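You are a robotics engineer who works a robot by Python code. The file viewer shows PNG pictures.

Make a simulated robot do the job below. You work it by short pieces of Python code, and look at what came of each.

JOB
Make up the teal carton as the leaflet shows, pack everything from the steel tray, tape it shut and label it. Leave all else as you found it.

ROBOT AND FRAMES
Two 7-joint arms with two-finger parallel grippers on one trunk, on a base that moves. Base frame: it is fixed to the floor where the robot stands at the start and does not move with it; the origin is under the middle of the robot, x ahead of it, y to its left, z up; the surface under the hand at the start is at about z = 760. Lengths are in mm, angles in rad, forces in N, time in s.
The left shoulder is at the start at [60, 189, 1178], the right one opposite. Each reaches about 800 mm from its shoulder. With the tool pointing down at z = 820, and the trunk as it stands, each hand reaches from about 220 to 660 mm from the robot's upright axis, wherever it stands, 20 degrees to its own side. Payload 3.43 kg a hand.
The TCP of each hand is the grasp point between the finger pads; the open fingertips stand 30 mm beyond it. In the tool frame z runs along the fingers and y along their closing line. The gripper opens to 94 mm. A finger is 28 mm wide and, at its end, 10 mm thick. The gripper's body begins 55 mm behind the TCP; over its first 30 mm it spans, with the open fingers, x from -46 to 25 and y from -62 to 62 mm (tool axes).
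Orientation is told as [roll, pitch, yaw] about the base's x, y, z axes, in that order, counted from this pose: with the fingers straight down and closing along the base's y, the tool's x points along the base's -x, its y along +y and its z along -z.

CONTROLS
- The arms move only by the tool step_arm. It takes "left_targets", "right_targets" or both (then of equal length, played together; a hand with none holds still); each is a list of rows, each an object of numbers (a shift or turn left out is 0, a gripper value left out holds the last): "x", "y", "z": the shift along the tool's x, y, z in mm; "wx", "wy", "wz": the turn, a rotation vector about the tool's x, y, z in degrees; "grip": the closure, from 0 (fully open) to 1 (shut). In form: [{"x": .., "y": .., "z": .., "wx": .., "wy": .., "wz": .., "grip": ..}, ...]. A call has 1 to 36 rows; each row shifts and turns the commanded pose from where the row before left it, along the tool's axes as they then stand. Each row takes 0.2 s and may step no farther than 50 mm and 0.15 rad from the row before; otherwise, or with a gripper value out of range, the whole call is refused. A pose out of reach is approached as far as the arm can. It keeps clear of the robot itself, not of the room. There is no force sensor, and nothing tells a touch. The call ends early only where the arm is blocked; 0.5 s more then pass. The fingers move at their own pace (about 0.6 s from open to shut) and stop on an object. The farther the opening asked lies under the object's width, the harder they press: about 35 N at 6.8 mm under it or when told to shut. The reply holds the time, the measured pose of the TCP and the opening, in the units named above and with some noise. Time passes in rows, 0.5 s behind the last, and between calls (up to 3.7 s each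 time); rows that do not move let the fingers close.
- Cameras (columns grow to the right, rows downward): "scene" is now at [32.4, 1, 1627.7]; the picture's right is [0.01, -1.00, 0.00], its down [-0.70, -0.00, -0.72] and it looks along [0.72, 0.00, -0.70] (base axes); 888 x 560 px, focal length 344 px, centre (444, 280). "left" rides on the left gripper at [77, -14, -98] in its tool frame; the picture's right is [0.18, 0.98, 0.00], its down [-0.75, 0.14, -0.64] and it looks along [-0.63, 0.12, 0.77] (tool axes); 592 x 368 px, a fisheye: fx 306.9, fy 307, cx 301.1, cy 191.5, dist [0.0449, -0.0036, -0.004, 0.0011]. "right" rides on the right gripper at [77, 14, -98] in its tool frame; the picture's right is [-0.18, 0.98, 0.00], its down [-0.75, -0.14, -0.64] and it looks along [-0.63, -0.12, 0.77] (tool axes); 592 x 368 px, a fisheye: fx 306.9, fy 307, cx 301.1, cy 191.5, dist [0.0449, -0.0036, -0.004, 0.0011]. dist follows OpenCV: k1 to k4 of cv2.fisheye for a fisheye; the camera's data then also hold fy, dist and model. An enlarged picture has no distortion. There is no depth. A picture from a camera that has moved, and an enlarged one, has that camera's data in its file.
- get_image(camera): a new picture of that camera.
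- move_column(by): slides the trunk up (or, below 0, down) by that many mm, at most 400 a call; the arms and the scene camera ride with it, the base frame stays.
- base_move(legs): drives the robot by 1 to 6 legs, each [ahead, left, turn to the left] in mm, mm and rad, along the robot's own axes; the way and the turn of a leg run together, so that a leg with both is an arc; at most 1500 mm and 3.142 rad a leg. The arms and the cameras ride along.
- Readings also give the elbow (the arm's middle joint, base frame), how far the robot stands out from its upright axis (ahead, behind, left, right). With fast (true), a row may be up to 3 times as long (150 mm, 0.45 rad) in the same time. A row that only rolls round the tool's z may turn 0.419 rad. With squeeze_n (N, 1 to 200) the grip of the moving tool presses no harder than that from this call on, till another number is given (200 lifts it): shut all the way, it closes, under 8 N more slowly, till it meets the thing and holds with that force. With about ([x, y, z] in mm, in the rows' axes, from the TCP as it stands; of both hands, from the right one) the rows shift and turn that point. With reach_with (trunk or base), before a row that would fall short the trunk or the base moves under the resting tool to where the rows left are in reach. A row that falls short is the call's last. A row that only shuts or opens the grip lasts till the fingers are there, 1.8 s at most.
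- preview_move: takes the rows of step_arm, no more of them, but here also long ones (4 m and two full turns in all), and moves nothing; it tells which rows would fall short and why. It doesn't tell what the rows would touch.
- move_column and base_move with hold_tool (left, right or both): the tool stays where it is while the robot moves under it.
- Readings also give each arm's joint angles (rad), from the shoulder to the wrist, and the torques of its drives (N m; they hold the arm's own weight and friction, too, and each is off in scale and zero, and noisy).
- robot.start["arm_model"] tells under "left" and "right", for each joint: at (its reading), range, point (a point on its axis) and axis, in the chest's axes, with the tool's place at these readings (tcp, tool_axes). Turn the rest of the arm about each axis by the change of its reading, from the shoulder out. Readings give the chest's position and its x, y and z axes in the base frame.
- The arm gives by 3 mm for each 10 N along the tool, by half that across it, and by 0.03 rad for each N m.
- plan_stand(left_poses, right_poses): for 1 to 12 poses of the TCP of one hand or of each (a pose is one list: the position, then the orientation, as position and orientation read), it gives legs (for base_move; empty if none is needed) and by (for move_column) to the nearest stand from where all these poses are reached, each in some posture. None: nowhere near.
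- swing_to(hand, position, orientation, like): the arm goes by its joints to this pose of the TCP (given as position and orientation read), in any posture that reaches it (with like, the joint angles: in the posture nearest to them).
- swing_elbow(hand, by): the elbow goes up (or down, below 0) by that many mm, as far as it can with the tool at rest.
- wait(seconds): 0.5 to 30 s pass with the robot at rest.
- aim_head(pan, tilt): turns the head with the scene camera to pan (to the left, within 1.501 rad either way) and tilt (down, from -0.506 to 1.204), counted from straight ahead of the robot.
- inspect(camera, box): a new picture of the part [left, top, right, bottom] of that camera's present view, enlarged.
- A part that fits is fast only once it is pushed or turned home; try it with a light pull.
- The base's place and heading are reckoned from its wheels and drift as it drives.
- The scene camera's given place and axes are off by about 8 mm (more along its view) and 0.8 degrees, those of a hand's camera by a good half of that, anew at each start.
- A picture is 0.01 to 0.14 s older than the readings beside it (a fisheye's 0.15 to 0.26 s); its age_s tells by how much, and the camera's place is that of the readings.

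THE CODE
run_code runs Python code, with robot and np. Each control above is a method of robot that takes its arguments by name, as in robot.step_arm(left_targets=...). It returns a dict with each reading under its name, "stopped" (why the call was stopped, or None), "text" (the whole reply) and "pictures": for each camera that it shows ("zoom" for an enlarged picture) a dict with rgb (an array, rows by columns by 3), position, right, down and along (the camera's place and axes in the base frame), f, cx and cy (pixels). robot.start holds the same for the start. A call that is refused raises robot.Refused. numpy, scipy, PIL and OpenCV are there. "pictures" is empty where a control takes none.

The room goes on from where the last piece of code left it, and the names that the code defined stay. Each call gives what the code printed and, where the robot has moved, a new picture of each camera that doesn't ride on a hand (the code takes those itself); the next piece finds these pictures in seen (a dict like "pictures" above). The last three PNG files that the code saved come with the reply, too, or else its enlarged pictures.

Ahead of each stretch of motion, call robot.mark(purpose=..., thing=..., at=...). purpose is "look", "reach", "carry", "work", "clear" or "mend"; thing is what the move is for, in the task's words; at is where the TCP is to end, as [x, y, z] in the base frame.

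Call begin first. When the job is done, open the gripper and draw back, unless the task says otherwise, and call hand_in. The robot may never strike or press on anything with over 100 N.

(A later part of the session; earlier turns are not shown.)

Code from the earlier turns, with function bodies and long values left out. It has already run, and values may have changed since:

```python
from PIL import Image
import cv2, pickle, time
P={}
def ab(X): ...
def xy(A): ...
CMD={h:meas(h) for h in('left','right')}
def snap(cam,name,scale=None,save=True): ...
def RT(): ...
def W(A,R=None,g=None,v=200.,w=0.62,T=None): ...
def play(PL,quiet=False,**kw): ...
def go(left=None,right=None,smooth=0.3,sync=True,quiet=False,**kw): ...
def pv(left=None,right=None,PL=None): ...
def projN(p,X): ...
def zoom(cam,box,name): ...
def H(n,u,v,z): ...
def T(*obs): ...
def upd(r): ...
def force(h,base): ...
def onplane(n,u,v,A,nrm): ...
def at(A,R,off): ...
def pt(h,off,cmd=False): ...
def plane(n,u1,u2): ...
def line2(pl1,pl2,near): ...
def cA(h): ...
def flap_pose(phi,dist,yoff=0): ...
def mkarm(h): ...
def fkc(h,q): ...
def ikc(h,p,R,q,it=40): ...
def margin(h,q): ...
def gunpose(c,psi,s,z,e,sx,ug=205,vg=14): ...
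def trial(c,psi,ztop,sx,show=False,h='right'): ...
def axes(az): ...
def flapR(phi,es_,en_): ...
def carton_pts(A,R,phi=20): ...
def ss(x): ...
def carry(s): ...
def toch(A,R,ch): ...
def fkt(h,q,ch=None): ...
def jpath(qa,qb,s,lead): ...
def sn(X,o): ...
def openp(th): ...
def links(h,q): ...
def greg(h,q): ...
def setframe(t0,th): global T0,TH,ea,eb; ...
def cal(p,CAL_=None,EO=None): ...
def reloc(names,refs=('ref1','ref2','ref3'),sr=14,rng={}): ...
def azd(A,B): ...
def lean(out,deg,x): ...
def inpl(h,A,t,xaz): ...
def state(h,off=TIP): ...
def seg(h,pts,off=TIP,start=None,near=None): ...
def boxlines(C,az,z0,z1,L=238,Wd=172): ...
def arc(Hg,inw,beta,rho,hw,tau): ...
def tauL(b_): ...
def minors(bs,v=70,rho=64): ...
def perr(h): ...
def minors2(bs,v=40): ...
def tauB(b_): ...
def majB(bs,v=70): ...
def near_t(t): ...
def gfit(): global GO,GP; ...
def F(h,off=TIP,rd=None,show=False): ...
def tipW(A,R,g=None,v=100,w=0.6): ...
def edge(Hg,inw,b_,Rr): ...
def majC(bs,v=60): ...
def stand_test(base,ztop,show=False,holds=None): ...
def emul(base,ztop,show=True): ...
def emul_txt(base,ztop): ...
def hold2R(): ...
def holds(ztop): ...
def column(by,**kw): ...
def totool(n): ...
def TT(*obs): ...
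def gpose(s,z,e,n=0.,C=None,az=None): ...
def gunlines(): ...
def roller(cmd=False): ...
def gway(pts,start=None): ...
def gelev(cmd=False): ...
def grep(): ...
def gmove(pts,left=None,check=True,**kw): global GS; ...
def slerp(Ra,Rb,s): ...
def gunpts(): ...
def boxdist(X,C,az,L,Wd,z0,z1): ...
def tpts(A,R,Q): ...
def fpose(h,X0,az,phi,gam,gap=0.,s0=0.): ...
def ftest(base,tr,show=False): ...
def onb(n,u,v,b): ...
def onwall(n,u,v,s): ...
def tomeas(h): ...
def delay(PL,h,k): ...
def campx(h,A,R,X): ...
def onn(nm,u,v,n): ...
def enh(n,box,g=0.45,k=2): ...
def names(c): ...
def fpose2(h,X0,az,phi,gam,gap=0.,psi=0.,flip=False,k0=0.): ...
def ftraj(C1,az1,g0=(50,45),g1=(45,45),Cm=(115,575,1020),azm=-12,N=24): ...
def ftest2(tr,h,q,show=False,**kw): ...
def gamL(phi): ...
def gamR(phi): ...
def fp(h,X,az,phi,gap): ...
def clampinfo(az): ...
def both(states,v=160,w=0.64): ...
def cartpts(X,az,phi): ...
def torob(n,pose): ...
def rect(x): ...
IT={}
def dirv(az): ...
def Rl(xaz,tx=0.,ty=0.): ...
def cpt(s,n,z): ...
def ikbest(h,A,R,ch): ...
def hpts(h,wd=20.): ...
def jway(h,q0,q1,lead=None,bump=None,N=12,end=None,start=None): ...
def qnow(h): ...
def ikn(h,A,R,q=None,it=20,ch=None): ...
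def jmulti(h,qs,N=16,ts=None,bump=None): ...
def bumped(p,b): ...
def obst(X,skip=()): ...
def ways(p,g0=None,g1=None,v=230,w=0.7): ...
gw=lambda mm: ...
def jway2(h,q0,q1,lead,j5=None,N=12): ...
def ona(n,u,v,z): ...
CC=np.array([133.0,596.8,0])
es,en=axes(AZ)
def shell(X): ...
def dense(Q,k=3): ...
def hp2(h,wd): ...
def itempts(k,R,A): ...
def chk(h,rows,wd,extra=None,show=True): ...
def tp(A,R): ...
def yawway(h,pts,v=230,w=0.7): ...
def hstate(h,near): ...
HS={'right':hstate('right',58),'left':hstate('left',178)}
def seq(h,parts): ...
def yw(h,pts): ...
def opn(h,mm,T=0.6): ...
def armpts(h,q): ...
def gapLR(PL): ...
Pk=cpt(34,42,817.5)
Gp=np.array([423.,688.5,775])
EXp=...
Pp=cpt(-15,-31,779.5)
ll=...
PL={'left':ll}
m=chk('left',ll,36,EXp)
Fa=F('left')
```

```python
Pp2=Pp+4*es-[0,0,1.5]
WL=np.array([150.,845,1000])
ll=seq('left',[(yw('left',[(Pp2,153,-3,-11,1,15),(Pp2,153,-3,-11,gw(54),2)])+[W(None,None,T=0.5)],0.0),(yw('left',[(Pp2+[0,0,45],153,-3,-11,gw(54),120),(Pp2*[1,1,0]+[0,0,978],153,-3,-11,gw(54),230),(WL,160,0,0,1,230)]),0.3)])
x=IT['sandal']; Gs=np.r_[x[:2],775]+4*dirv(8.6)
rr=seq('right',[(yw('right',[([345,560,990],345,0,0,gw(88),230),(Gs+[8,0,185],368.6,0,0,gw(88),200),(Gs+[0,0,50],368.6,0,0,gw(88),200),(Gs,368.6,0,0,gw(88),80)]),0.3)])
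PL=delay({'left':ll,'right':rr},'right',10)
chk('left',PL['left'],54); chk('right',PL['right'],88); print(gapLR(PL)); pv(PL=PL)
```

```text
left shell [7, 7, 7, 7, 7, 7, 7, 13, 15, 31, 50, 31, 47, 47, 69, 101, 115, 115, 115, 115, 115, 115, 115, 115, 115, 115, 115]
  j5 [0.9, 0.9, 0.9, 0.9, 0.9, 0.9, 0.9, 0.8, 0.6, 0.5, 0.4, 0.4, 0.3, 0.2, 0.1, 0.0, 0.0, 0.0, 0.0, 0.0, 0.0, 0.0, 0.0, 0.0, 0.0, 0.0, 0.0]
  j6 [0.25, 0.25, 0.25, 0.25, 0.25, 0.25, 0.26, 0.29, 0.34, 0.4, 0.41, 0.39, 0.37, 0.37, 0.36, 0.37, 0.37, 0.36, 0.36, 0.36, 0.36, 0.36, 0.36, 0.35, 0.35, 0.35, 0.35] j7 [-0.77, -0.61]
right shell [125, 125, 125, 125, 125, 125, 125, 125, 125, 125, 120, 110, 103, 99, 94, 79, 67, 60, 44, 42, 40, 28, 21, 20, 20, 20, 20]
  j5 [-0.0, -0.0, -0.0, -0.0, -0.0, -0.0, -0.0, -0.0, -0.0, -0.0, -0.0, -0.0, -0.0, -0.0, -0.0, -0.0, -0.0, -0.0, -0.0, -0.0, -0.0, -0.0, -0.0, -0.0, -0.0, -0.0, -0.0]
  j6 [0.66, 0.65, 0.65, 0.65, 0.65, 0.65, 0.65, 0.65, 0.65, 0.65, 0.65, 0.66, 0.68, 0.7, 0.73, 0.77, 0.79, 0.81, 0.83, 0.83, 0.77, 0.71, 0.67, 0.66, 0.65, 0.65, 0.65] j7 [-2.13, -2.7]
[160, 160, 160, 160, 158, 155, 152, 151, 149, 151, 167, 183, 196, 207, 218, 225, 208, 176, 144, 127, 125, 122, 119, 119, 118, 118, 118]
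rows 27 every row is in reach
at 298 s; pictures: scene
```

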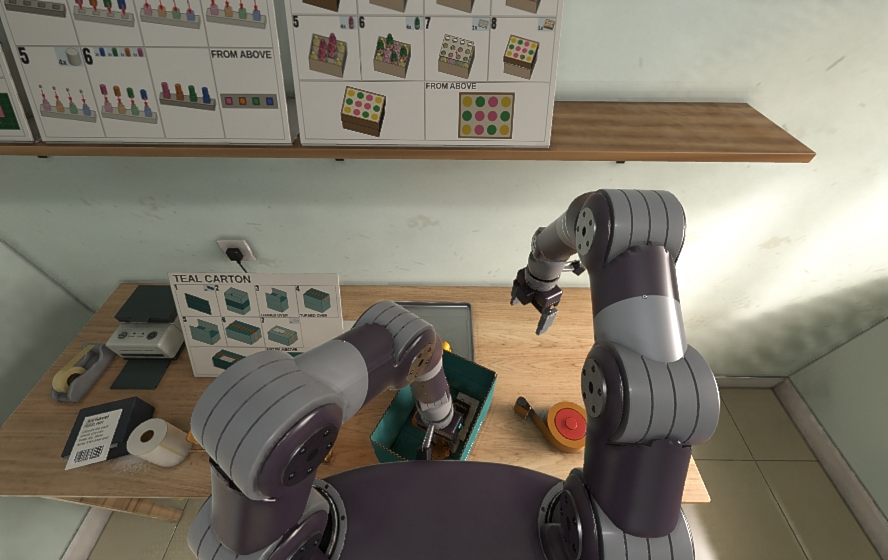

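```python
import linecache,ast
srcs={k:''.join(v[2]) for k,v in linecache.cache.items() if str(k).startswith('code') and len(v)>2}
defs={}
for k in sorted(srcs,key=lambda s:int(s[4:])):
    try: t_=ast.parse(srcs[k])
    except Exception: continue
    for nd in t_.body:
        if isinstance(nd,ast.FunctionDef): defs.setdefault(nd.name,[]).append((k,ast.get_source_segment(srcs[k],nd)))
ks=sorted(srcs,key=lambda s:int(s[4:]))
print(ks[-8:])
for k in ks[-9:-2]:
    print('-----',k); print(srcs[k])
```

```text
['code196', 'code197', 'code198', 'code199', 'code200', 'code201', 'code202', 'code203']
----- code195
HS['right']=HS0['right'].copy(); Pb=cpt(56,-26,802.5)
rr=seq('right',[(yw('right',[(Gb+[0,0,50],88,0,0,1,130),([325,535,985],112,-3,-3,1,230),(Pb*[1,1,0]+[0,0,988],153,0,-8,1,230),(Pb+[0,0,110],153,0,-8,1,200),(Pb+[0,0,20],153,0,-8,1,150),(Pb,153,0,-8,1,50)]),0.3)])
robot.mark(purpose='carry',thing='lip balm into the teal carton',at=[float(v) for v in rr[-1][0]])
Fa=F('right'); play({'right':rr}); print(F('right')-Fa)
snap('right','r63',save=False); snap('right','r63')
HS0={h:HS[h].copy() for h in HS}
rr=seq('right',[(opn('right',52,0.5),0.0),(yw('right',[(Pb+[0,0,40],153,0,-8,gw(52),120),(Pb*[1,1,0]+[0,0,975],153,0,-8,gw(52),230),([265,440,985],205,0,0,gw(70),230),([335,385,975],300,0,0,gw(86),230)]),0.3)])
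Pk=cpt(34,42,818.5)
ll=seq('left',[(yw('left',[(Gk+[-5,0,45],86.6,0,12,1,110),([385,705,975],108,0,13,1,230),(Pk*[1,1,0]+[0,0,990],153,0,18,1,200),(Pk+[0,0,100],153,0,18,1,200),(Pk+[0,0,20],153,0,18,1,150),(Pk,153,0,18,1,50)]),0.3)])
PL=delay({'left':ll,'right':rr},'left',6)
chk('right',PL['right'],63); chk('left',PL['left'],20,EX['left']); print(gapLR(PL)); pv(PL=PL)

----- code196
for h in HS: HS[h]=HS0[h].copy()
rr=seq('right',[(yw('right',[(Pb-[0,0,2],153,0,-8,gw(52),3.5)]),0.0)])
ll=seq('left',[(yw('left',[(Gk+[-5,0,45],86.6,0,12,1,110)]),0.2)])
robot.mark(purpose='carry',thing='kohl box into the teal carton',at=[float(v) for v in xy(tp(Pk,Rl(153,0,18)))])
play({'left':ll,'right':rr})
snap('left','l64',save=False); snap('left','l64')

----- code197
rr=seq('right',[(yw('right',[(Pb+[0,0,40],153,0,-8,gw(52),120),(Pb*[1,1,0]+[0,0,975],153,0,-8,gw(52),230),([265,440,985],205,0,0,gw(70),230),([335,385,975],300,0,0,gw(86),230)]),0.3)])
Pk=cpt(34,42,817.5)
ll=seq('left',[(yw('left',[([385,705,975],108,0,13,1,200),(Pk*[1,1,0]+[0,0,990],153,0,17,1,200),(Pk+[0,0,100],153,0,17,1,200),(Pk+[0,0,20],153,0,17,1,150),(Pk,153,0,17,1,50)]),0.3)])
PL=delay({'left':ll,'right':rr},'left',5)
m=chk('left',PL['left'],20,EX['left'],show=False); g_=gapLR(PL); print(m,min(g_)); pv(PL=PL)
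if m>=6 and min(g_)>40:
    Fa=F('left'); play(PL); print(F('left')-Fa)
    snap('left','l65',save=False); snap('left','l65')

----- code198
Gp=np.array([423.,688.5,775])
ll=seq('left',[(yw('left',[(Pk,153,0,17,gw(34),2)])+[W(None,None,T=0.4)],0.0),(yw('left',[(Pk+[0,0,35],153,0,17,gw(34),120),(Pk*[1,1,0]+[0,0,975],153,0,17,gw(36),230),([320,665,982],175,5,6,gw(48),230),(Gp+[-14,-3,130],194,5,0,gw(54),230),(Gp+[-3,0,50],194,5,0,gw(54),200),(Gp,194,5,0,gw(54),80)]),0.3)])
PL={'left':ll}; m=chk('left',ll,40); pv(PL=PL)
if m>=6:
    robot.mark(purpose='reach',thing='toy pig in the steel tray',at=[float(v) for v in ll[-1][0]])
    play(PL); snap('left','l66',save=False); snap('left','l66'); zoom('scene',[350,300,530,470],'z66')

----- code199
go(left=[W(None,None,g=1.0,T=0.2)],smooth=0.0,squeeze_n=14); HS['left'][6]=1
EXp=np.array([[x,y,z] for x,y,z in[(54,0,20),(-27,0,12),(28,27,-8),(28,-27,-8),(15,17,41),(15,-17,41),(-15,17,41),(-15,-17,41)]],float)
Pp=cpt(-15,-31,779.5)
ll=seq('left',[(yw('left',[(Gp+[-2,0,50],194,5,0,1,130),([375,668,985],178,3,-3,1,230),(Pp*[1,1,0]+[0,0,988],153,-3,-11,1,230),(Pp+[0,0,120],153,-3,-11,1,200),(Pp+[0,0,22],153,-3,-11,1,150),(Pp,153,-3,-11,1,50)]),0.3)])
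PL={'left':ll}; m=chk('left',ll,36,EXp); pv(PL=PL)

----- code200
robot.mark(purpose='carry',thing='toy pig into the teal carton',at=[float(v) for v in ll[-1][0]])
Fa=F('left'); play(PL); print(F('left')-Fa)
snap('left','l67',save=False); snap('left','l67'); zoom('scene',[350,300,530,470],'z67')

----- code201
Pp2=Pp+4*es-[0,0,1.5]
WL=np.array([150.,845,1000])
ll=seq('left',[(yw('left',[(Pp2,153,-3,-11,1,15),(Pp2,153,-3,-11,gw(54),2)])+[W(None,None,T=0.5)],0.0),(yw('left',[(Pp2+[0,0,45],153,-3,-11,gw(54),120),(Pp2*[1,1,0]+[0,0,978],153,-3,-11,gw(54),230),(WL,160,0,0,1,230)]),0.3)])
x=IT['sandal']; Gs=np.r_[x[:2],775]+4*dirv(8.6)
rr=seq('right',[(yw('right',[([345,560,990],345,0,0,gw(88),230),(Gs+[8,0,185],368.6,0,0,gw(88),200),(Gs+[0,0,50],368.6,0,0,gw(88),200),(Gs,368.6,0,0,gw(88),80)]),0.3)])
PL=delay({'left':ll,'right':rr},'right',10)
chk('left',PL['left'],54); chk('right',PL['right'],88); print(gapLR(PL)); pv(PL=PL)
at 298 s; pictures: none, as the robot has not moved
```

```python
print({h:len(v) for h,v in PL.items()}, ab(PL['left'][0][0]), ab(CMD['left'][0]), ab(PL['right'][0][0]), ab(CMD['right'][0]), ab(PL['right'][-1][0]))
robot.mark(purpose='reach',thing='toy sandal in the steel tray',at=[float(v) for v in PL['right'][-1][0]])
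play(PL)
snap('right','r68',save=False); snap('right','r68'); zoom('scene',[350,300,530,470],'z68')
```

```text
{'left': 27, 'right': 27} [112.  579.1 807.9] [109.5 580.4 808.9] [ 335.  385. 1005.] [ 335.  385. 1005.] [321.7 683.3 805. ]
L [ 149.9  848.7 1028.8] err [-0.1  3.7 -1.2] rot [-0.1  0.1  0. ] w 0.0 q [0.27, -0.08, 0.77, 2.02, 0.0, 0.43, -0.63] tq [0.02, -7.7, -6.96, -3.09, 0.13, -0.06, -0.02]
R [320.7 684.6 805.6] err [-1.   1.3  0.6] rot [ 0.1  0.  -0.3] w 87.0 q [-0.59, 1.36, 0.2, 0.93, 0.0, 0.65, -2.7] tq [-0.62, -14.27, -9.38, -3.68, 0.03, 0.02, -0.03]
at 304 s; pictures: scene, r68.png, z68.png
```

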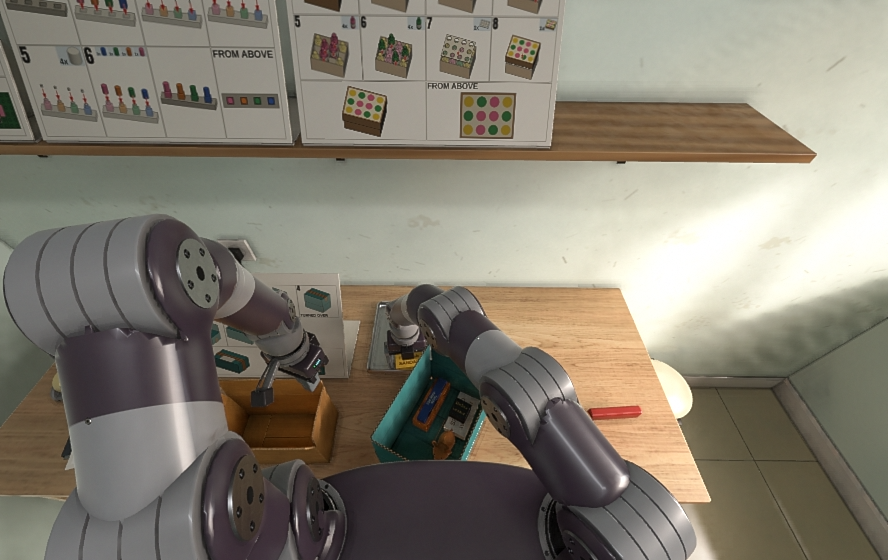

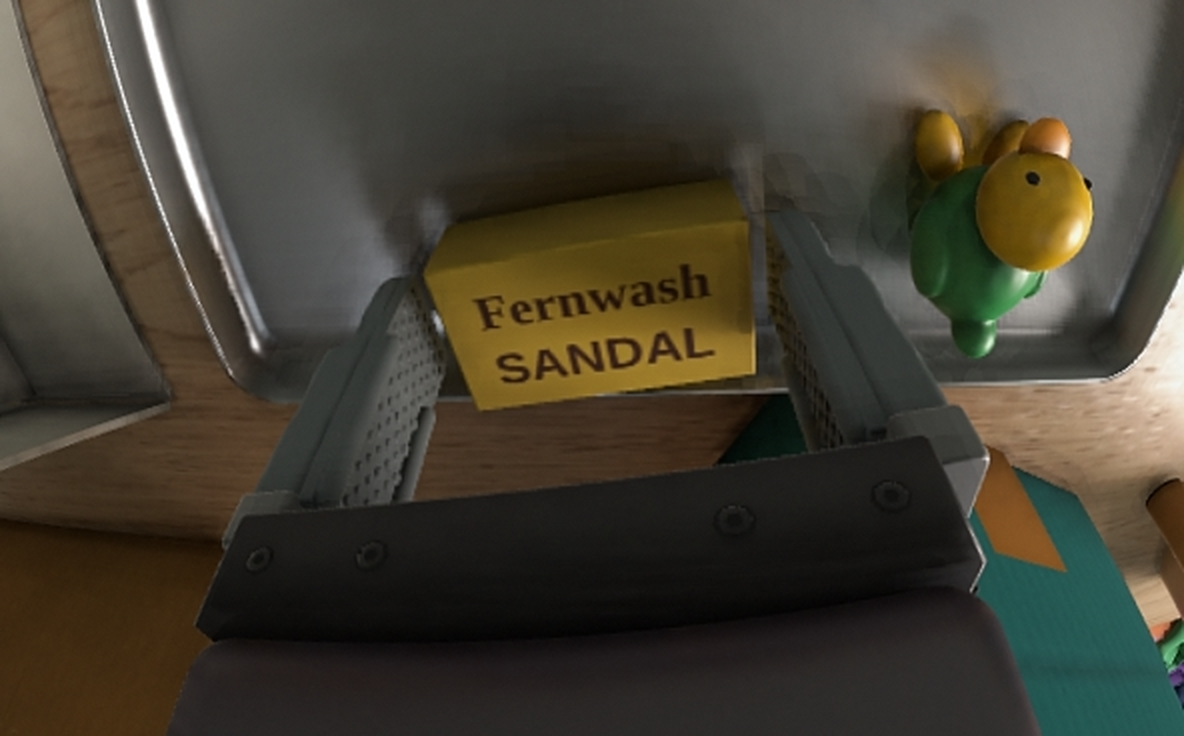

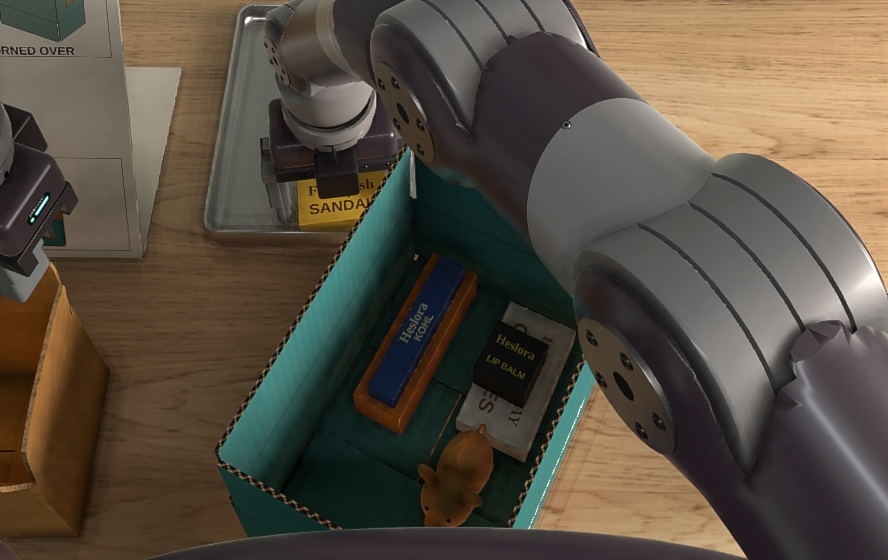

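```python
go(right=[W(None,None,g=1.0,T=0.2)],smooth=0.0,squeeze_n=14); HS['right'][6]=1
for nm,(u,v,z) in dict(tail=(482,428,790),earL=(420,466,808),earR=(478,503,808),eyeL=(426,510,797),washNL=(355,402,793),washNR=(401,428,793),candNL=(456,422,790),candNR=(526,458,790)).items():
    print(nm,sn(H('z68',u,v,z),CC).round(0))
print([sn(H('z68',u,v,946),CC).round(0) for u,v in [(217,461),(410,150)]])
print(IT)
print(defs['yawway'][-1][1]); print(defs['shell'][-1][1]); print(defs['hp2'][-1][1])
```

```text
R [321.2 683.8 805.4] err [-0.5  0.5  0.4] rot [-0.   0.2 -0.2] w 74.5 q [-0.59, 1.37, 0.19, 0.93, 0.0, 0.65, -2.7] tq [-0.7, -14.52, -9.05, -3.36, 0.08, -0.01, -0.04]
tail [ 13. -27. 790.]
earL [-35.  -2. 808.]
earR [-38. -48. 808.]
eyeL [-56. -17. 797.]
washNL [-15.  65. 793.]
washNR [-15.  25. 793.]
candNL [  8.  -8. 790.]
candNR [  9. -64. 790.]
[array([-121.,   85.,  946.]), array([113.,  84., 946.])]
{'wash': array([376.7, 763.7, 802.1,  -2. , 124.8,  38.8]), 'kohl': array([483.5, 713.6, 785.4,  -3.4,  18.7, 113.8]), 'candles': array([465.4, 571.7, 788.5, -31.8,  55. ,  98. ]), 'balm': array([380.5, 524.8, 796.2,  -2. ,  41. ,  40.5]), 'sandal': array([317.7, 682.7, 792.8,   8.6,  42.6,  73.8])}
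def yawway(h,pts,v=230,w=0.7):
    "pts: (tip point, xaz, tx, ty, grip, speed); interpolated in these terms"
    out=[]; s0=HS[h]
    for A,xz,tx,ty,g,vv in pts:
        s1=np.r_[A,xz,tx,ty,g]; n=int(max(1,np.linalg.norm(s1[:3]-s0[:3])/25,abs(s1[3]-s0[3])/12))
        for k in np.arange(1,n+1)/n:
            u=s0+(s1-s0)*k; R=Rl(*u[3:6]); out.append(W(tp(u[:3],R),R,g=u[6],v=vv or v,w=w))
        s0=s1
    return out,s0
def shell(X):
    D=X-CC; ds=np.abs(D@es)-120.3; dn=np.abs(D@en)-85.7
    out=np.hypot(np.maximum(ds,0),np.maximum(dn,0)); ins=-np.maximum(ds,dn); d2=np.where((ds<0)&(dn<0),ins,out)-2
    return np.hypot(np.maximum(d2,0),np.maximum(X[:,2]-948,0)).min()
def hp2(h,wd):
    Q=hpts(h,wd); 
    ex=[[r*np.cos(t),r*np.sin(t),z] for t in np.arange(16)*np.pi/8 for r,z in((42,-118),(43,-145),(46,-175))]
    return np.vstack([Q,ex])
at 305 s; pictures: scene
```

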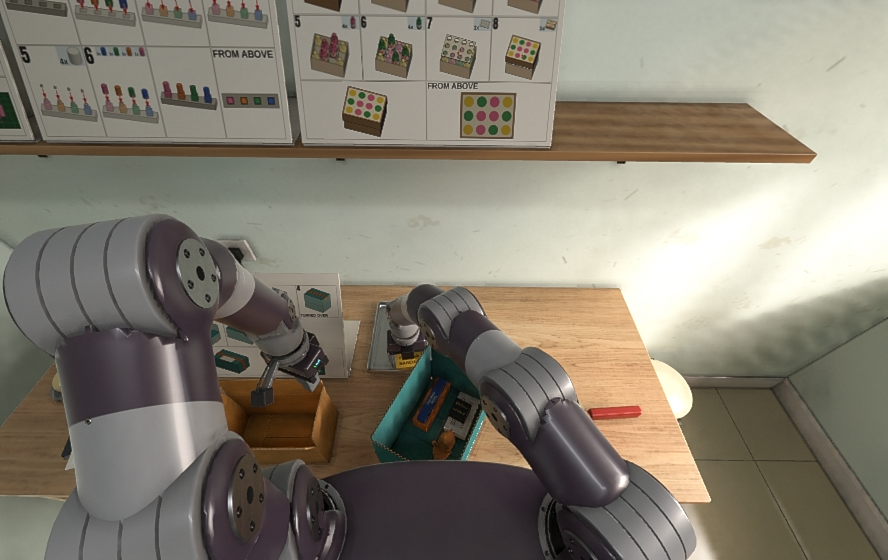

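```python
HS0={h:HS[h].copy() for h in HS}
EXs=np.array([[x,y,z] for x in(-25.5,17.5) for y in(-37,37) for z in(12,43)],float)
Ps=cpt(-84,17,787.5)
rr=seq('right',[(yw('right',[(Gs+[6,0,50],368.6,0,0,1,130),(Gs+[6,-4,175],366,0,0,1,230),([235,655,992],352,6,0,1,230),(cpt(-62,12,992),333,13,-2,1,230),(cpt(-72,13,920),333,14,-2,1,200),(cpt(-83,17,812),333,15,-2,1,150),(Ps,333,15,-2,1,50)]),0.3)])
PL={'right':rr}; m=chk('right',rr,75,EXs); pv(PL=PL); print(gapLR(delay({'right':rr,'left':[(CMD['left'][0],CMD['left'][1],1)]},'left',0)))
print([obst(tpts(ab(p),R,hp2('right',75)),skip=('teal','tray','table')) for p,R,g in rr[::3]])
```

```text
right shell [21, 24, 26, 34, 31, 14, 16, 33, 34, 29, 35, 24, 16, 15, 9, 8, 7, 6, 6, 6]
  j5 [0.0, 0.0, 0.0, 0.0, 0.0, 0.0, 0.1, 0.1, 0.2, 0.3, 0.5, 0.6, 0.8, 0.9, 1.0, 1.0, 1.1, 1.1, 1.1, 1.0]
  j6 [0.66, 0.68, 0.7, 0.74, 0.8, 0.82, 0.79, 0.75, 0.67, 0.58, 0.49, 0.41, 0.35, 0.32, 0.3, 0.3, 0.3, 0.3, 0.3, 0.3] j7 [-2.7, -2.92]
rows 20 every row is in reach
[118, 120, 121, 127, 126, 120, 104, 90, 75, 76, 92, 100, 108, 114, 114, 114, 118, 121, 121, 122]
[(94, 'leaf'), (108, 'leaf'), (109, 'shelf'), (167, 'brown'), (156, 'brown'), (146, 'brown'), (144, 'brown')]
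at 305 s; pictures: scene
```

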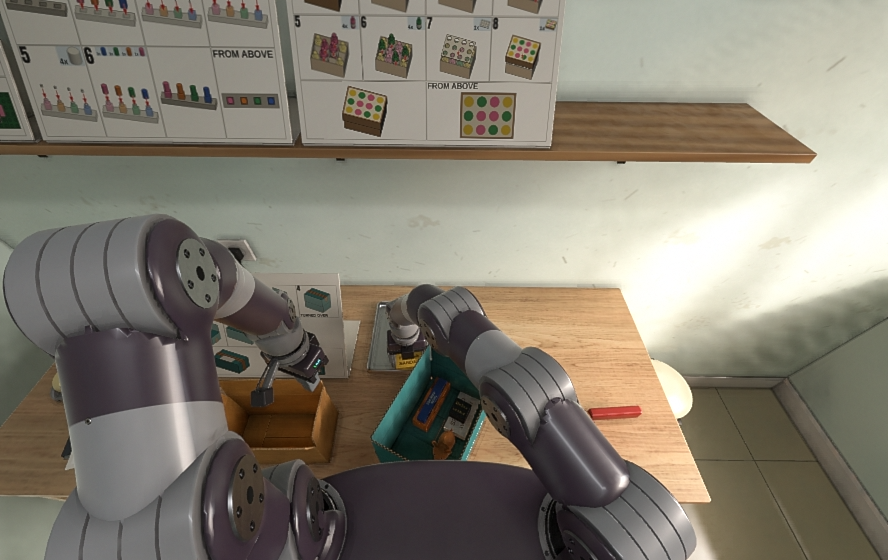

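```python
q=qnow('right'); o=[]
for p,R,g in rr: q=ikn('right',ab(p),R,q,8); o.append(round(float(q[6]),2))
print(o)
if min(o)>-2.98:
    robot.mark(purpose='carry',thing='sandal soap box into the teal carton',at=[float(v) for v in rr[-1][0]])
    Fa=F('right'); play(PL); print(F('right')-Fa)
    snap('right','r69',save=False); snap('right','r69'); zoom('scene',[350,300,530,470],'z69')
```

```text
[-2.7, -2.71, -2.7, -2.69, -2.68, -2.62, -2.53, -2.46, -2.41, -2.38, -2.41, -2.52, -2.68, -2.79, -2.88, -2.93, -2.96, -2.95, -2.94, -2.92]
R [ 70.5 646.7 817.3] err [-1.8  1.1  0.8] rot [ 0.  -0.2 -0. ] w 74.4 q [-0.79, 0.57, 1.13, 1.32, 1.04, 0.3, -2.92] tq [-0.82, -9.35, -6.91, -1.8, 0.14, 0.43, -0.07]
[-0.1 -1.2  1.1]
at 310 s; pictures: scene, r69.png, z69.png
```

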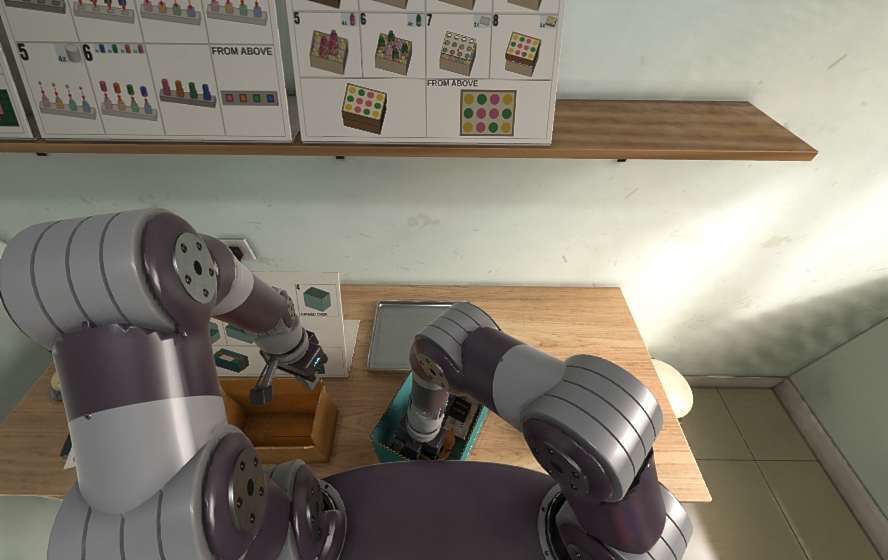

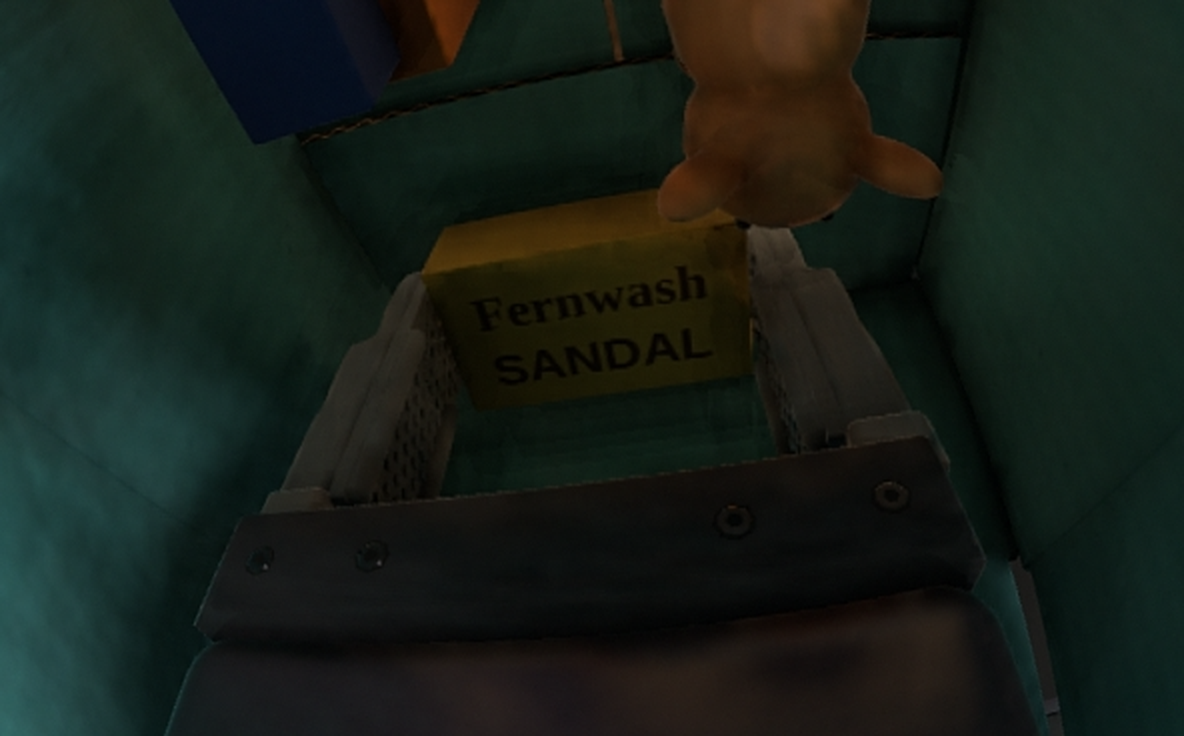

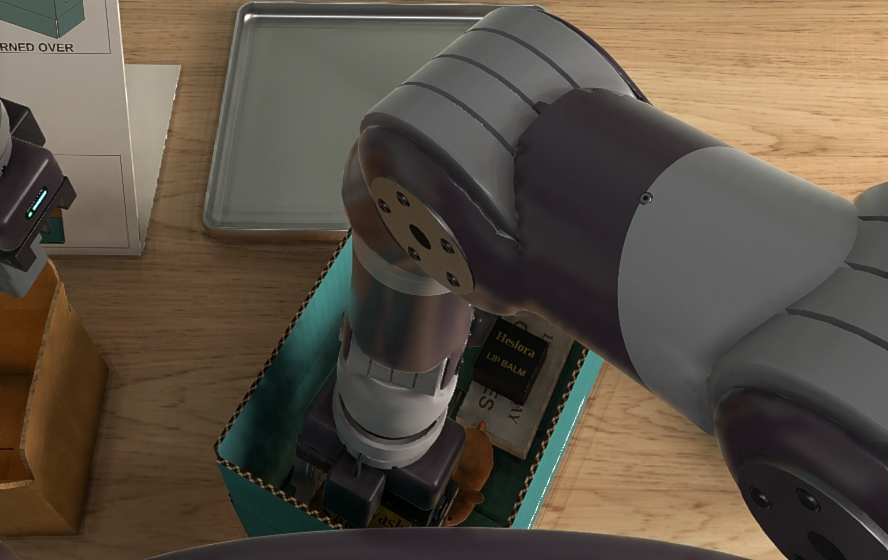

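View r58z.png

```text
The path r58z.png is not an absolute path, it should start with `/`. Maybe you meant /r58z.png?
```

```python
import os; print(os.getcwd())
ims=[];info=[]
for n in ['r58z','l58z','z58','r59','l59','r68']:
    p=cal(P[n]); u=projN(p,np.array([345,584,790.])); s=np.linalg.norm(projN(p,np.array([345,584,790.]))-projN(p,np.array([345,584,790.])+RT().T@p['right']*55))
    print(n,u,s,p['rgb'].shape)
    x0,y0=u-s; M=np.array([[200/s,0,-x0*200/s],[0,200/s,-y0*200/s]]); ims.append(cv2.warpAffine(p['rgb'],M,(400,400),flags=cv2.INTER_CUBIC)); info.append((n,x0,y0,s))
Image.fromarray(np.vstack([np.hstack(ims[:3]),np.hstack(ims[3:])])).save('ducks.png')
```

```text
/workdir/runs/start0
r58z [-242.7   96.2] 97.46061891166178 (592, 592, 3)
l58z [983.5 -35.8] 104.05234515962557 (592, 592, 3)
z58 [-370.1  696. ] 134.6428255584881 (560, 888, 3)
r59 [-114.3   75.8] 14.803839367303064 (368, 592, 3)
l59 [689.1 -32.1] 53.22756849968448 (368, 592, 3)
r68 [ 29.8 272.4] 44.772357349362146 (368, 592, 3)
at 310 s; pictures: ducks.png
```

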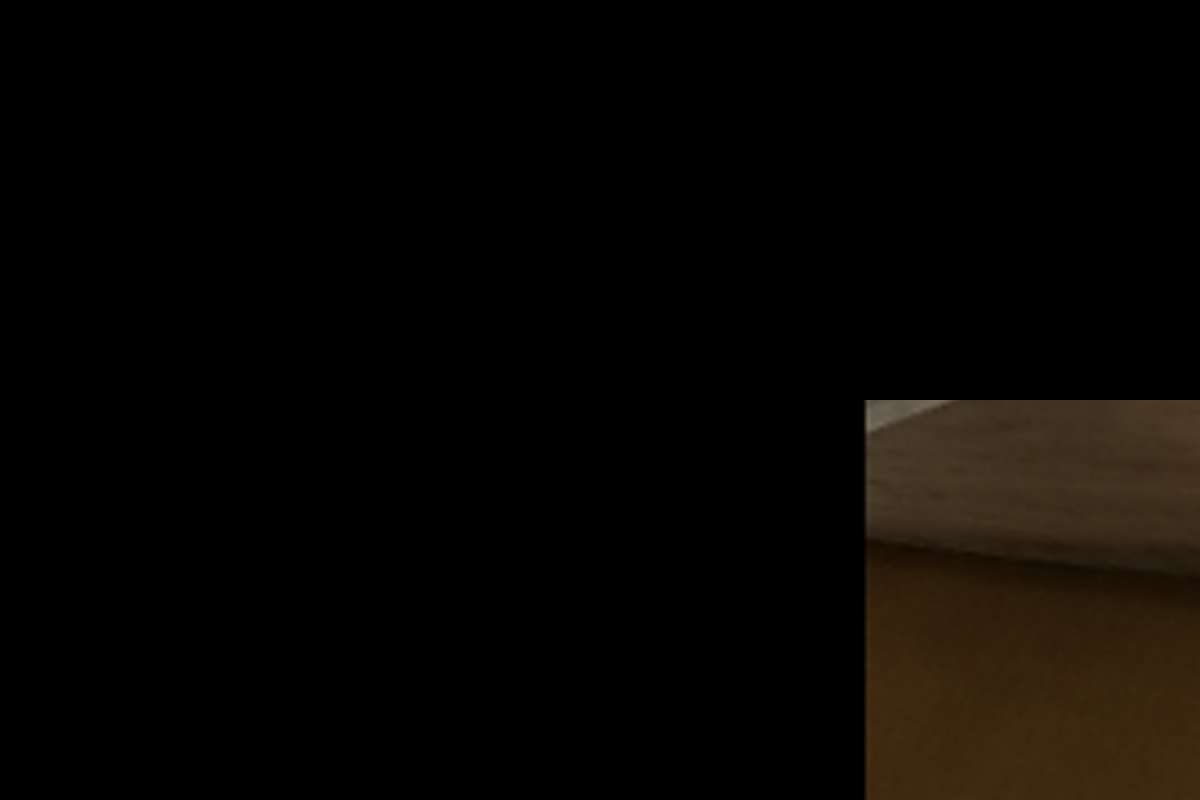

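```python
ims=[];info=[]
X0=xy([345,584,790.])
for n in ['r58z','l58z','z58','r59','l59','r68']:
    p=cal(P[n]); u=projN(p,X0); s=np.linalg.norm(u-projN(p,X0+p['right']*55))
    print(n,u,s,p['rgb'].shape)
    x0,y0=u-s; M=np.array([[200/s,0,-x0*200/s],[0,200/s,-y0*200/s]]); ims.append(cv2.warpAffine(p['rgb'],M,(400,400),flags=cv2.INTER_CUBIC)); info.append((n,x0,y0,s))
Image.fromarray(np.vstack([np.hstack(ims[:3]),np.hstack(ims[3:])])).save('ducks.png')
```

```text
r58z [340.2 397.9] 78.40854278054003 (592, 592, 3)
l58z [205.6 189.2] 93.88270639253176 (592, 592, 3)
z58 [605.8 373.4] 128.6997510178045 (560, 888, 3)
r59 [141.2 265.1] 81.90599980568754 (368, 592, 3)
l59 [-14.3  70.9] 66.64157591281403 (368, 592, 3)
r68 [498.6 114.8] 74.92195885641488 (368, 592, 3)
at 310 s; pictures: ducks.png
```

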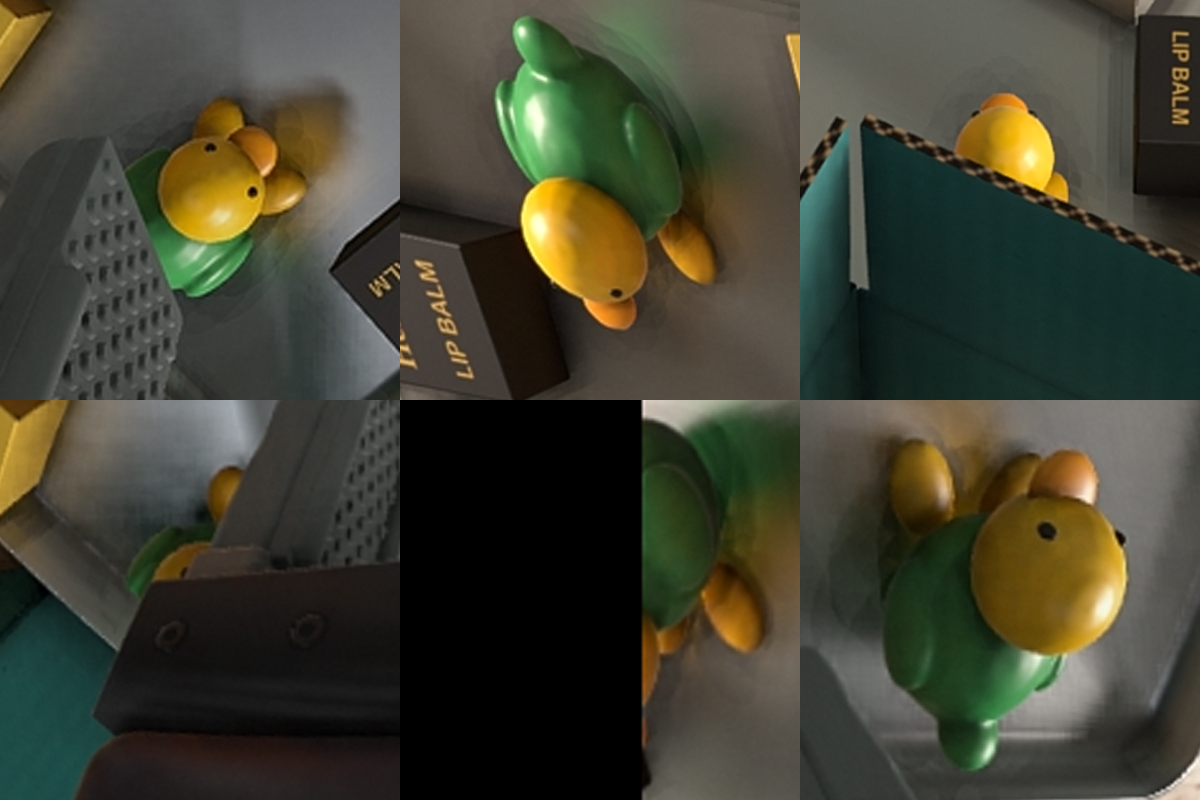

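```python
def cp(i,u,v):
    n,x0,y0,s=info[i]; return (n,x0+(u-400*(i%3))*s/200,y0+(v-400*(i//3))*s/200)
print('head',T(cp(0,210,190),cp(1,584,240),cp(2,1005,155),cp(5,1049,575)))
print('eyeL',T(cp(0,210,147),cp(1,616,294),cp(5,1047,531)))
print('eyeR',T(cp(0,253,192),cp(5,1120,539)))
print('footL',T(cp(1,686,248),cp(5,923,486),cp(4,733,606)))
print('tail',T(cp(1,535,42),cp(5,969,740)))
print('body',T(cp(1,590,145),cp(5,972,615)))
print('beak',T(cp(0,253,152),cp(1,610,308),cp(5,1064,482)))
for n,i,d in(('r58z',0,103),('r68',5,156),('z58',2,97)):
    p=cal(P[n]); X=T(cp(0,210,190),cp(1,584,240),cp(2,1005,155),cp(5,1049,575))[0]; s=np.linalg.norm(projN(p,xy(X))-projN(p,xy(X)+p['right']*10))/10; print(n,d*info[i][3]/200/s)
```

```text
head (array([353.4, 583. , 800. ]), [1.2, 0.6, 0.3, 1.4])
eyeL (array([363.6, 591.1, 806.5]), [0.9, 0.5, 1.2])
eyeR (array([364.1, 575.8, 806.7]), [1.0, 1.0])
footL (array([358. , 591.1, 763.5]), [1.1, 1.4, 1.6])
tail (array([313.2, 579.1, 789.3]), [0.7, 0.7])
body (array([334.8, 578.4, 776.4]), [0.9, 0.9])
beak (array([369.4, 583.4, 798.5]), [1.3, 0.2, 1.3])
r58z 27.404567811451592
r68 35.90686348660151
z58 26.619856956690587
at 310 s; pictures: none, as the robot has not moved
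```

```python
zoom('right',[80,0,520,200],'r69z')
enh_=P['r69z']['rgb'].astype(float); Image.fromarray((255*(enh_/255)**0.5).astype(np.uint8)).save('r69e.png')
im=P['z68']['rgb'][280:540,330:590].astype(float); Image.fromarray(cv2.resize((255*(im/255)**0.7).astype(np.uint8),None,fx=3,fy=3,interpolation=cv2.INTER_CUBIC)).save('z68e.png')
```

```text
at 310 s; pictures: r69z.png, r69e.png, z68e.png
```

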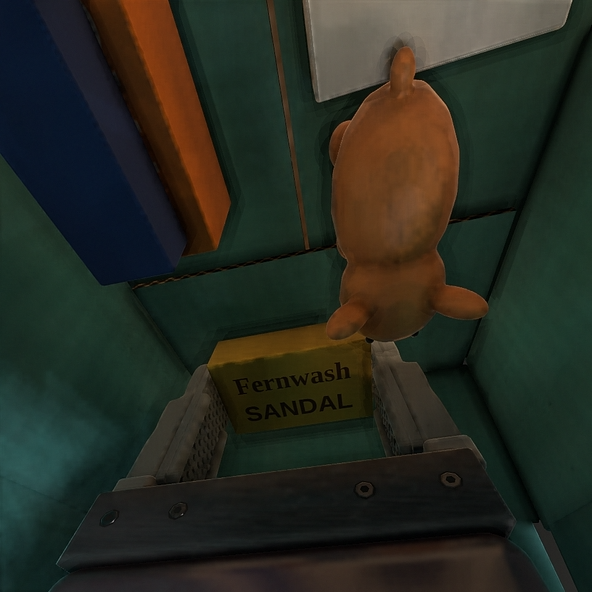

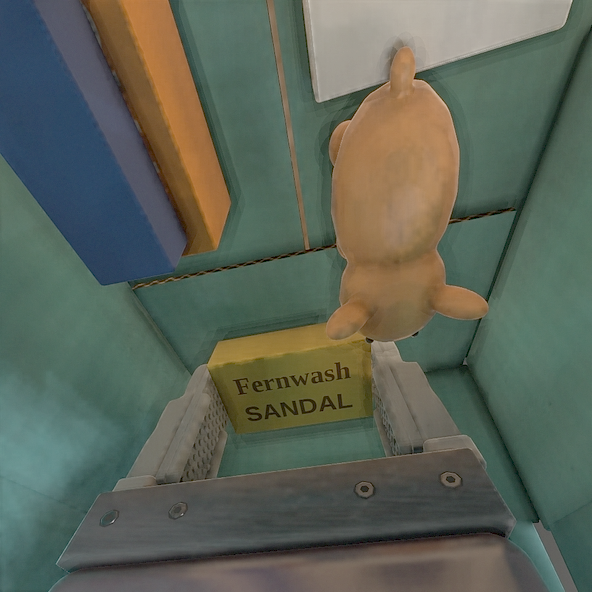

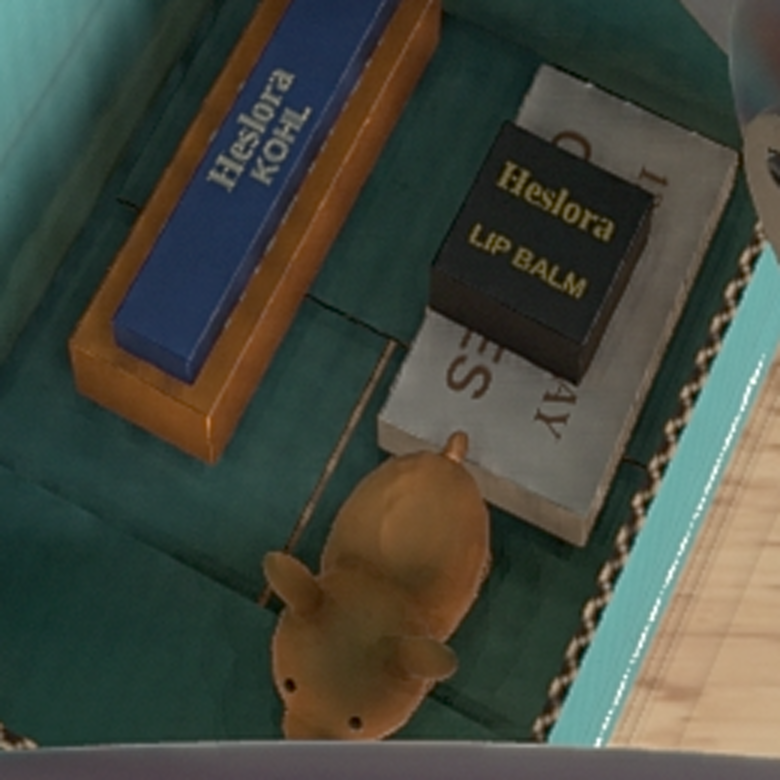

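```python
zz=lambda u,v:('z68',330+u/3,280+v/3)
for nm,o in dict(kohlNL=[zz(114,318),('r69z',101,285)],kohlNR=[zz(188,356),('r69z',175,271)],washNRt=[zz(210,418),('r69z',216,250)],washNRb=[zz(214,465),('r69z',231,204)],earL=[zz(274,558),('r69z',331,334)],earR=[zz(450,660),('r69z',483,310)],tail=[zz(458,437),('r69z',404,52)],eyeL=[zz(290,685),('r69z',369,340)],candb=[zz(378,445),('r69z',317,102)],seam=[zz(265,603),('r69z',307,249)]).items():
    X,e=T(*o); print(nm,sn(X,CC).round(1),e)
print([sn(H('r69z',u,v,768),CC).round(1) for u,v in[(133,286),(516,209)]])
print([sn(H('r69z',u,v,z),CC).round(1) for u,v,z in[(218,341,769),(340,243,785)]])
```

```text
kohlNL [ -8.7  54.7 819.7] [1.5, 1.5]
kohlNR [ -8.5  33.5 820.5] [2.2, 2.2]
washNRt [-13.2  26.  803. ] [1.2, 1.2]
washNRb [-13.3  25.8 768.9] [1.2, 1.2]
earL [-37.6  -5.2 819.3] [1.2, 1.2]
earR [-37.9 -50.6 818.7] [1.1, 1.1]
tail [ 13.7 -27.7 794.9] [1.0, 1.0]
eyeL [-56.1 -19.3 803.8] [1.3, 1.3]
candb [  7.6  -8.8 777.8] [0.7, 0.7]
seam [-34.9   0.3 767.1] [0.5, 0.5]
[array([-35.9,  80.2, 768. ]), array([-34.5, -79. , 768. ])]
[array([-72.1,  54.2, 769. ]), array([-26.6, -12.8, 785. ])]
at 310 s; pictures: none, as the robot has not moved
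```

```python
HS0={h:HS[h].copy() for h in HS}
Gd=np.array([357.,583.3,791.5])
Ps2=Ps-[0,0,1.5]
rr=seq('right',[(yw('right',[(Ps2,333,15,-2,1,10),(Ps2,333,15,-2,gw(86),2)])+[W(None,None,T=0.5)],0.0),(yw('right',[(cpt(-80,17,835),333,15,-2,gw(86),120),(cpt(-70,13,920),333,14,-2,gw(70),230),(cpt(-58,12,978),333,12,-2,gw(56),230),([235,610,985],350,5,0,gw(48),230),(Gd+[-8,0,188],364,0,0,gw(46),230),(Gd+[2,0,130],364,0,0,gw(46),200),(Gd+[0,0,40],364,0,0,gw(46),200),(Gd,364,0,0,gw(46),70)]),0.3)])
PL={'right':rr}; m=chk('right',rr,80); pv(PL=PL)
if m>=5:
    robot.mark(purpose='reach',thing='toy duck in the steel tray',at=[float(v) for v in rr[-1][0]])
    play(PL); snap('right','r70',save=False); snap('right','r70'); zoom('scene',[350,300,530,470],'z70')
```

```text
right shell [7, 7, 7, 7, 7, 7, 8, 12, 16, 27, 31, 33, 36, 36, 41, 53, 59, 40, 31, 31, 31, 31, 31]
  j5 [1.0, 1.0, 1.0, 1.0, 0.9, 0.9, 0.8, 0.7, 0.6, 0.4, 0.3, 0.2, 0.1, 0.0, 0.0, 0.0, 0.0, 0.0, 0.0, 0.0, 0.0, 0.0, 0.0]
  j6 [0.31, 0.31, 0.32, 0.32, 0.33, 0.34, 0.36, 0.4, 0.45, 0.52, 0.6, 0.66, 0.73, 0.77, 0.82, 0.82, 0.77, 0.72, 0.67, 0.64, 0.63, 0.62, 0.62] j7 [-2.89, -2.83]
rows 23 every row is in reach
R [355.3 585.3 822.8] err [-1.7  2.   1.3] rot [-0.2 -0.2 -0. ] w 46.1 q [-0.38, 1.15, 0.5, 0.85, -0.01, 0.64, -2.82] tq [-0.93, -13.37, -9.46, -3.84, 0.0, 0.09, 0.03]
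at 315 s; pictures: scene, r70.png, z70.png
```

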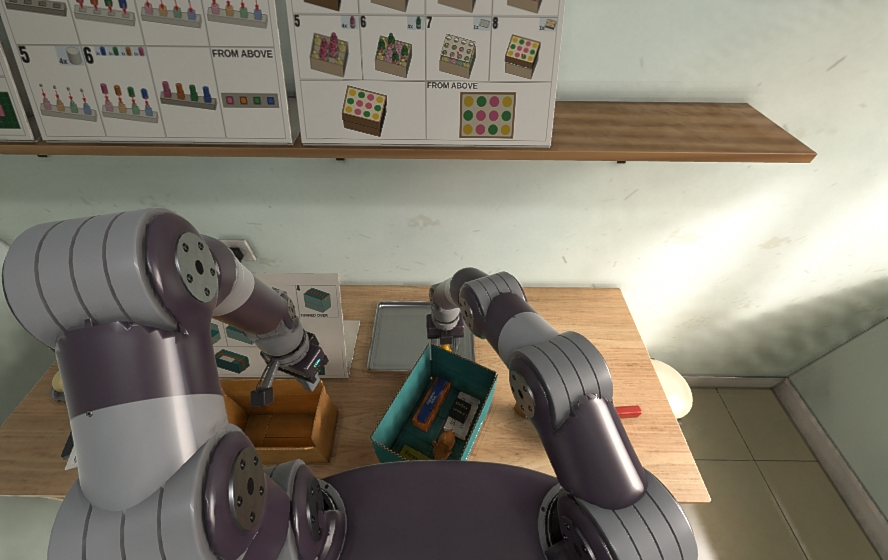

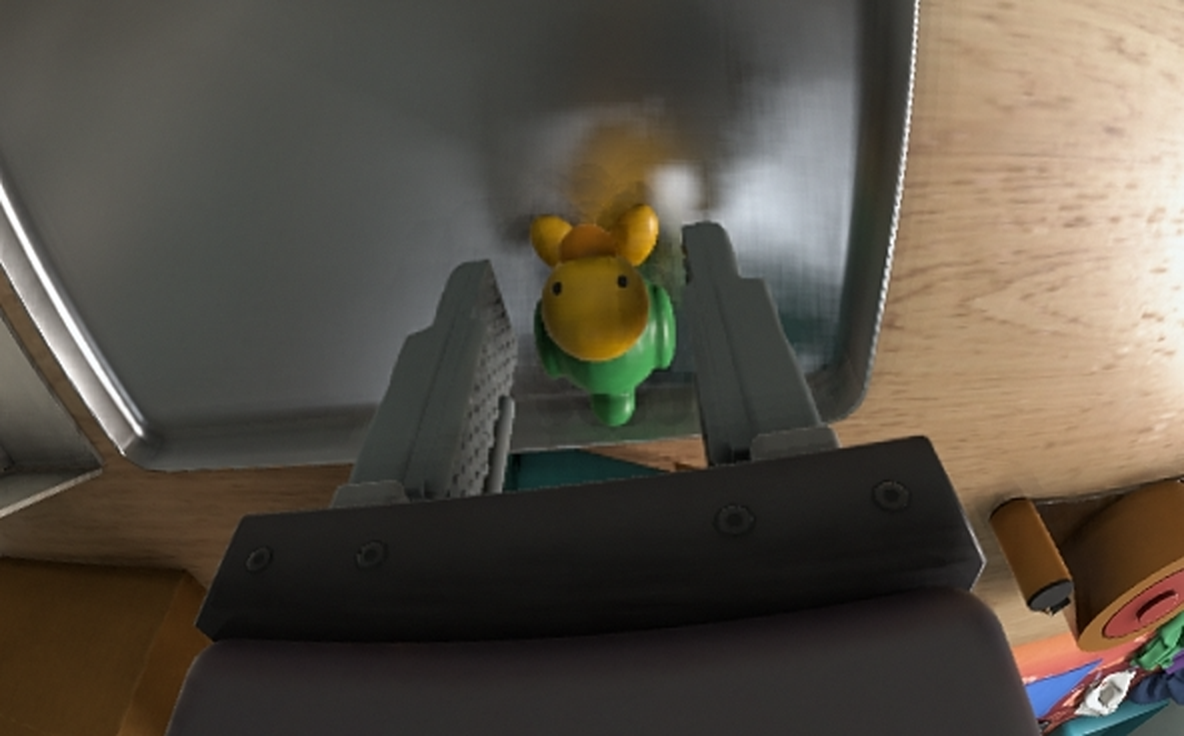

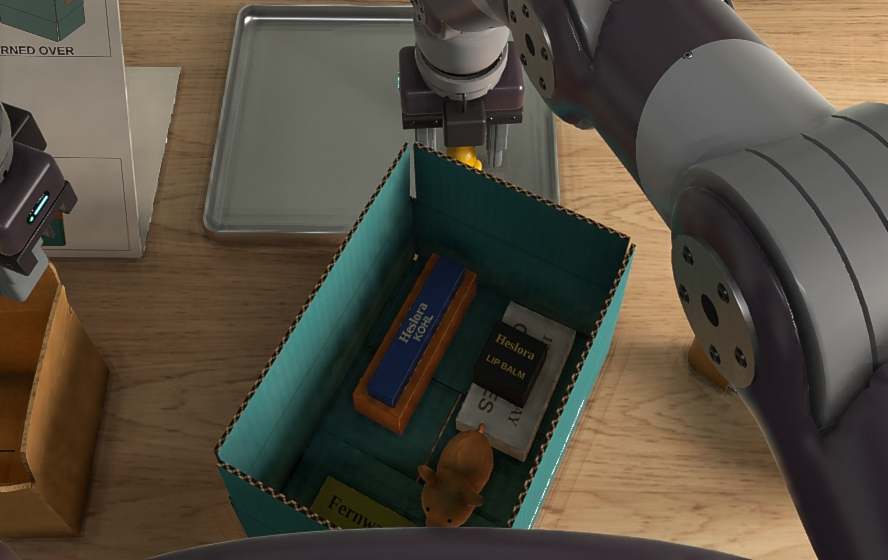

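```python
Gd2=Gd-[0,0,1.5]
play({'right':seq('right',[(yw('right',[(Gd2,364,0,0,gw(46),10)]),0.0),([W(None,None,g=1.0,T=0.2)],0.0)])},squeeze_n=14); HS['right'][6]=1
HS0={h:HS[h].copy() for h in HS}
print(sn(H('z70',326,477,799),CC).round(1),sn(H('z70',415,523,799),CC).round(1))
EXd=np.array([[-50,0,31],[-22,22,42],[-22,-22,42],[20,0,22],[12,14,58],[12,-14,58],[-25,0,60]],float)
Pd=cpt(-43,23,797.5)
rr=seq('right',[(yw('right',[(Gd2+[4,0,45],364,0,0,1,120),(Gd2+[10,0,170],358,0,0,1,230),([300,590,998],325,0,0,1,230),(Pd*[1,1,0]+[20,-8,998],250,0,0,1,230),(Pd+[0,0,175],243,0,0,1,200),(Pd+[0,0,22],243,0,0,1,160),(Pd,243,0,0,1,50)]),0.3)])
PL={'right':rr}; m=chk('right',rr,28,EXd); pv(PL=PL); print(gapLR(delay({'right':rr,'left':[(CMD['left'][0],CMD['left'][1],1)]},'left',0)))
```

```text
R [356.8 583.6 820.4] err [-0.2  0.3  0.4] rot [-0.2  0.2 -0. ] w 26.3 q [-0.38, 1.16, 0.49, 0.85, 0.0, 0.64, -2.83] tq [-1.11, -13.36, -9.5, -3.95, 0.03, 0.09, 0.05]
[-69.9  54.8 799. ] [-67.1 -14.8 799. ]
right shell [31, 33, 35, 45, 45, 39, 32, 29, 20, 19, 23, 22, 23, 26, 28, 30, 32, 35, 36, 28, 10, 10, 10, 10, 10, 10, 10, 10]
  j5 [0.0, 0.0, 0.0, 0.0, 0.0, 0.0, 0.0, 0.0, 0.0, 0.0, 0.0, 0.0, 0.0, 0.0, 0.0, 0.0, 0.0, 0.0, 0.0, 0.0, 0.0, 0.0, 0.0, 0.0, 0.0, 0.0, 0.0, 0.0]
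  j6 [0.65, 0.67, 0.7, 0.76, 0.82, 0.84, 0.82, 0.79, 0.77, 0.75, 0.71, 0.68, 0.64, 0.61, 0.58, 0.56, 0.53, 0.51, 0.48, 0.4, 0.31, 0.23, 0.16, 0.1, 0.06, 0.04, 0.03, 0.03] j7 [-2.83, -0.25]
rows 28 every row is in reach
[204, 206, 208, 212, 212, 210, 205, 197, 190, 181, 168, 157, 146, 135, 124, 115, 108, 103, 100, 98, 98, 100, 94, 93, 96, 98, 99, 100]
at 316 s; pictures: scene
```

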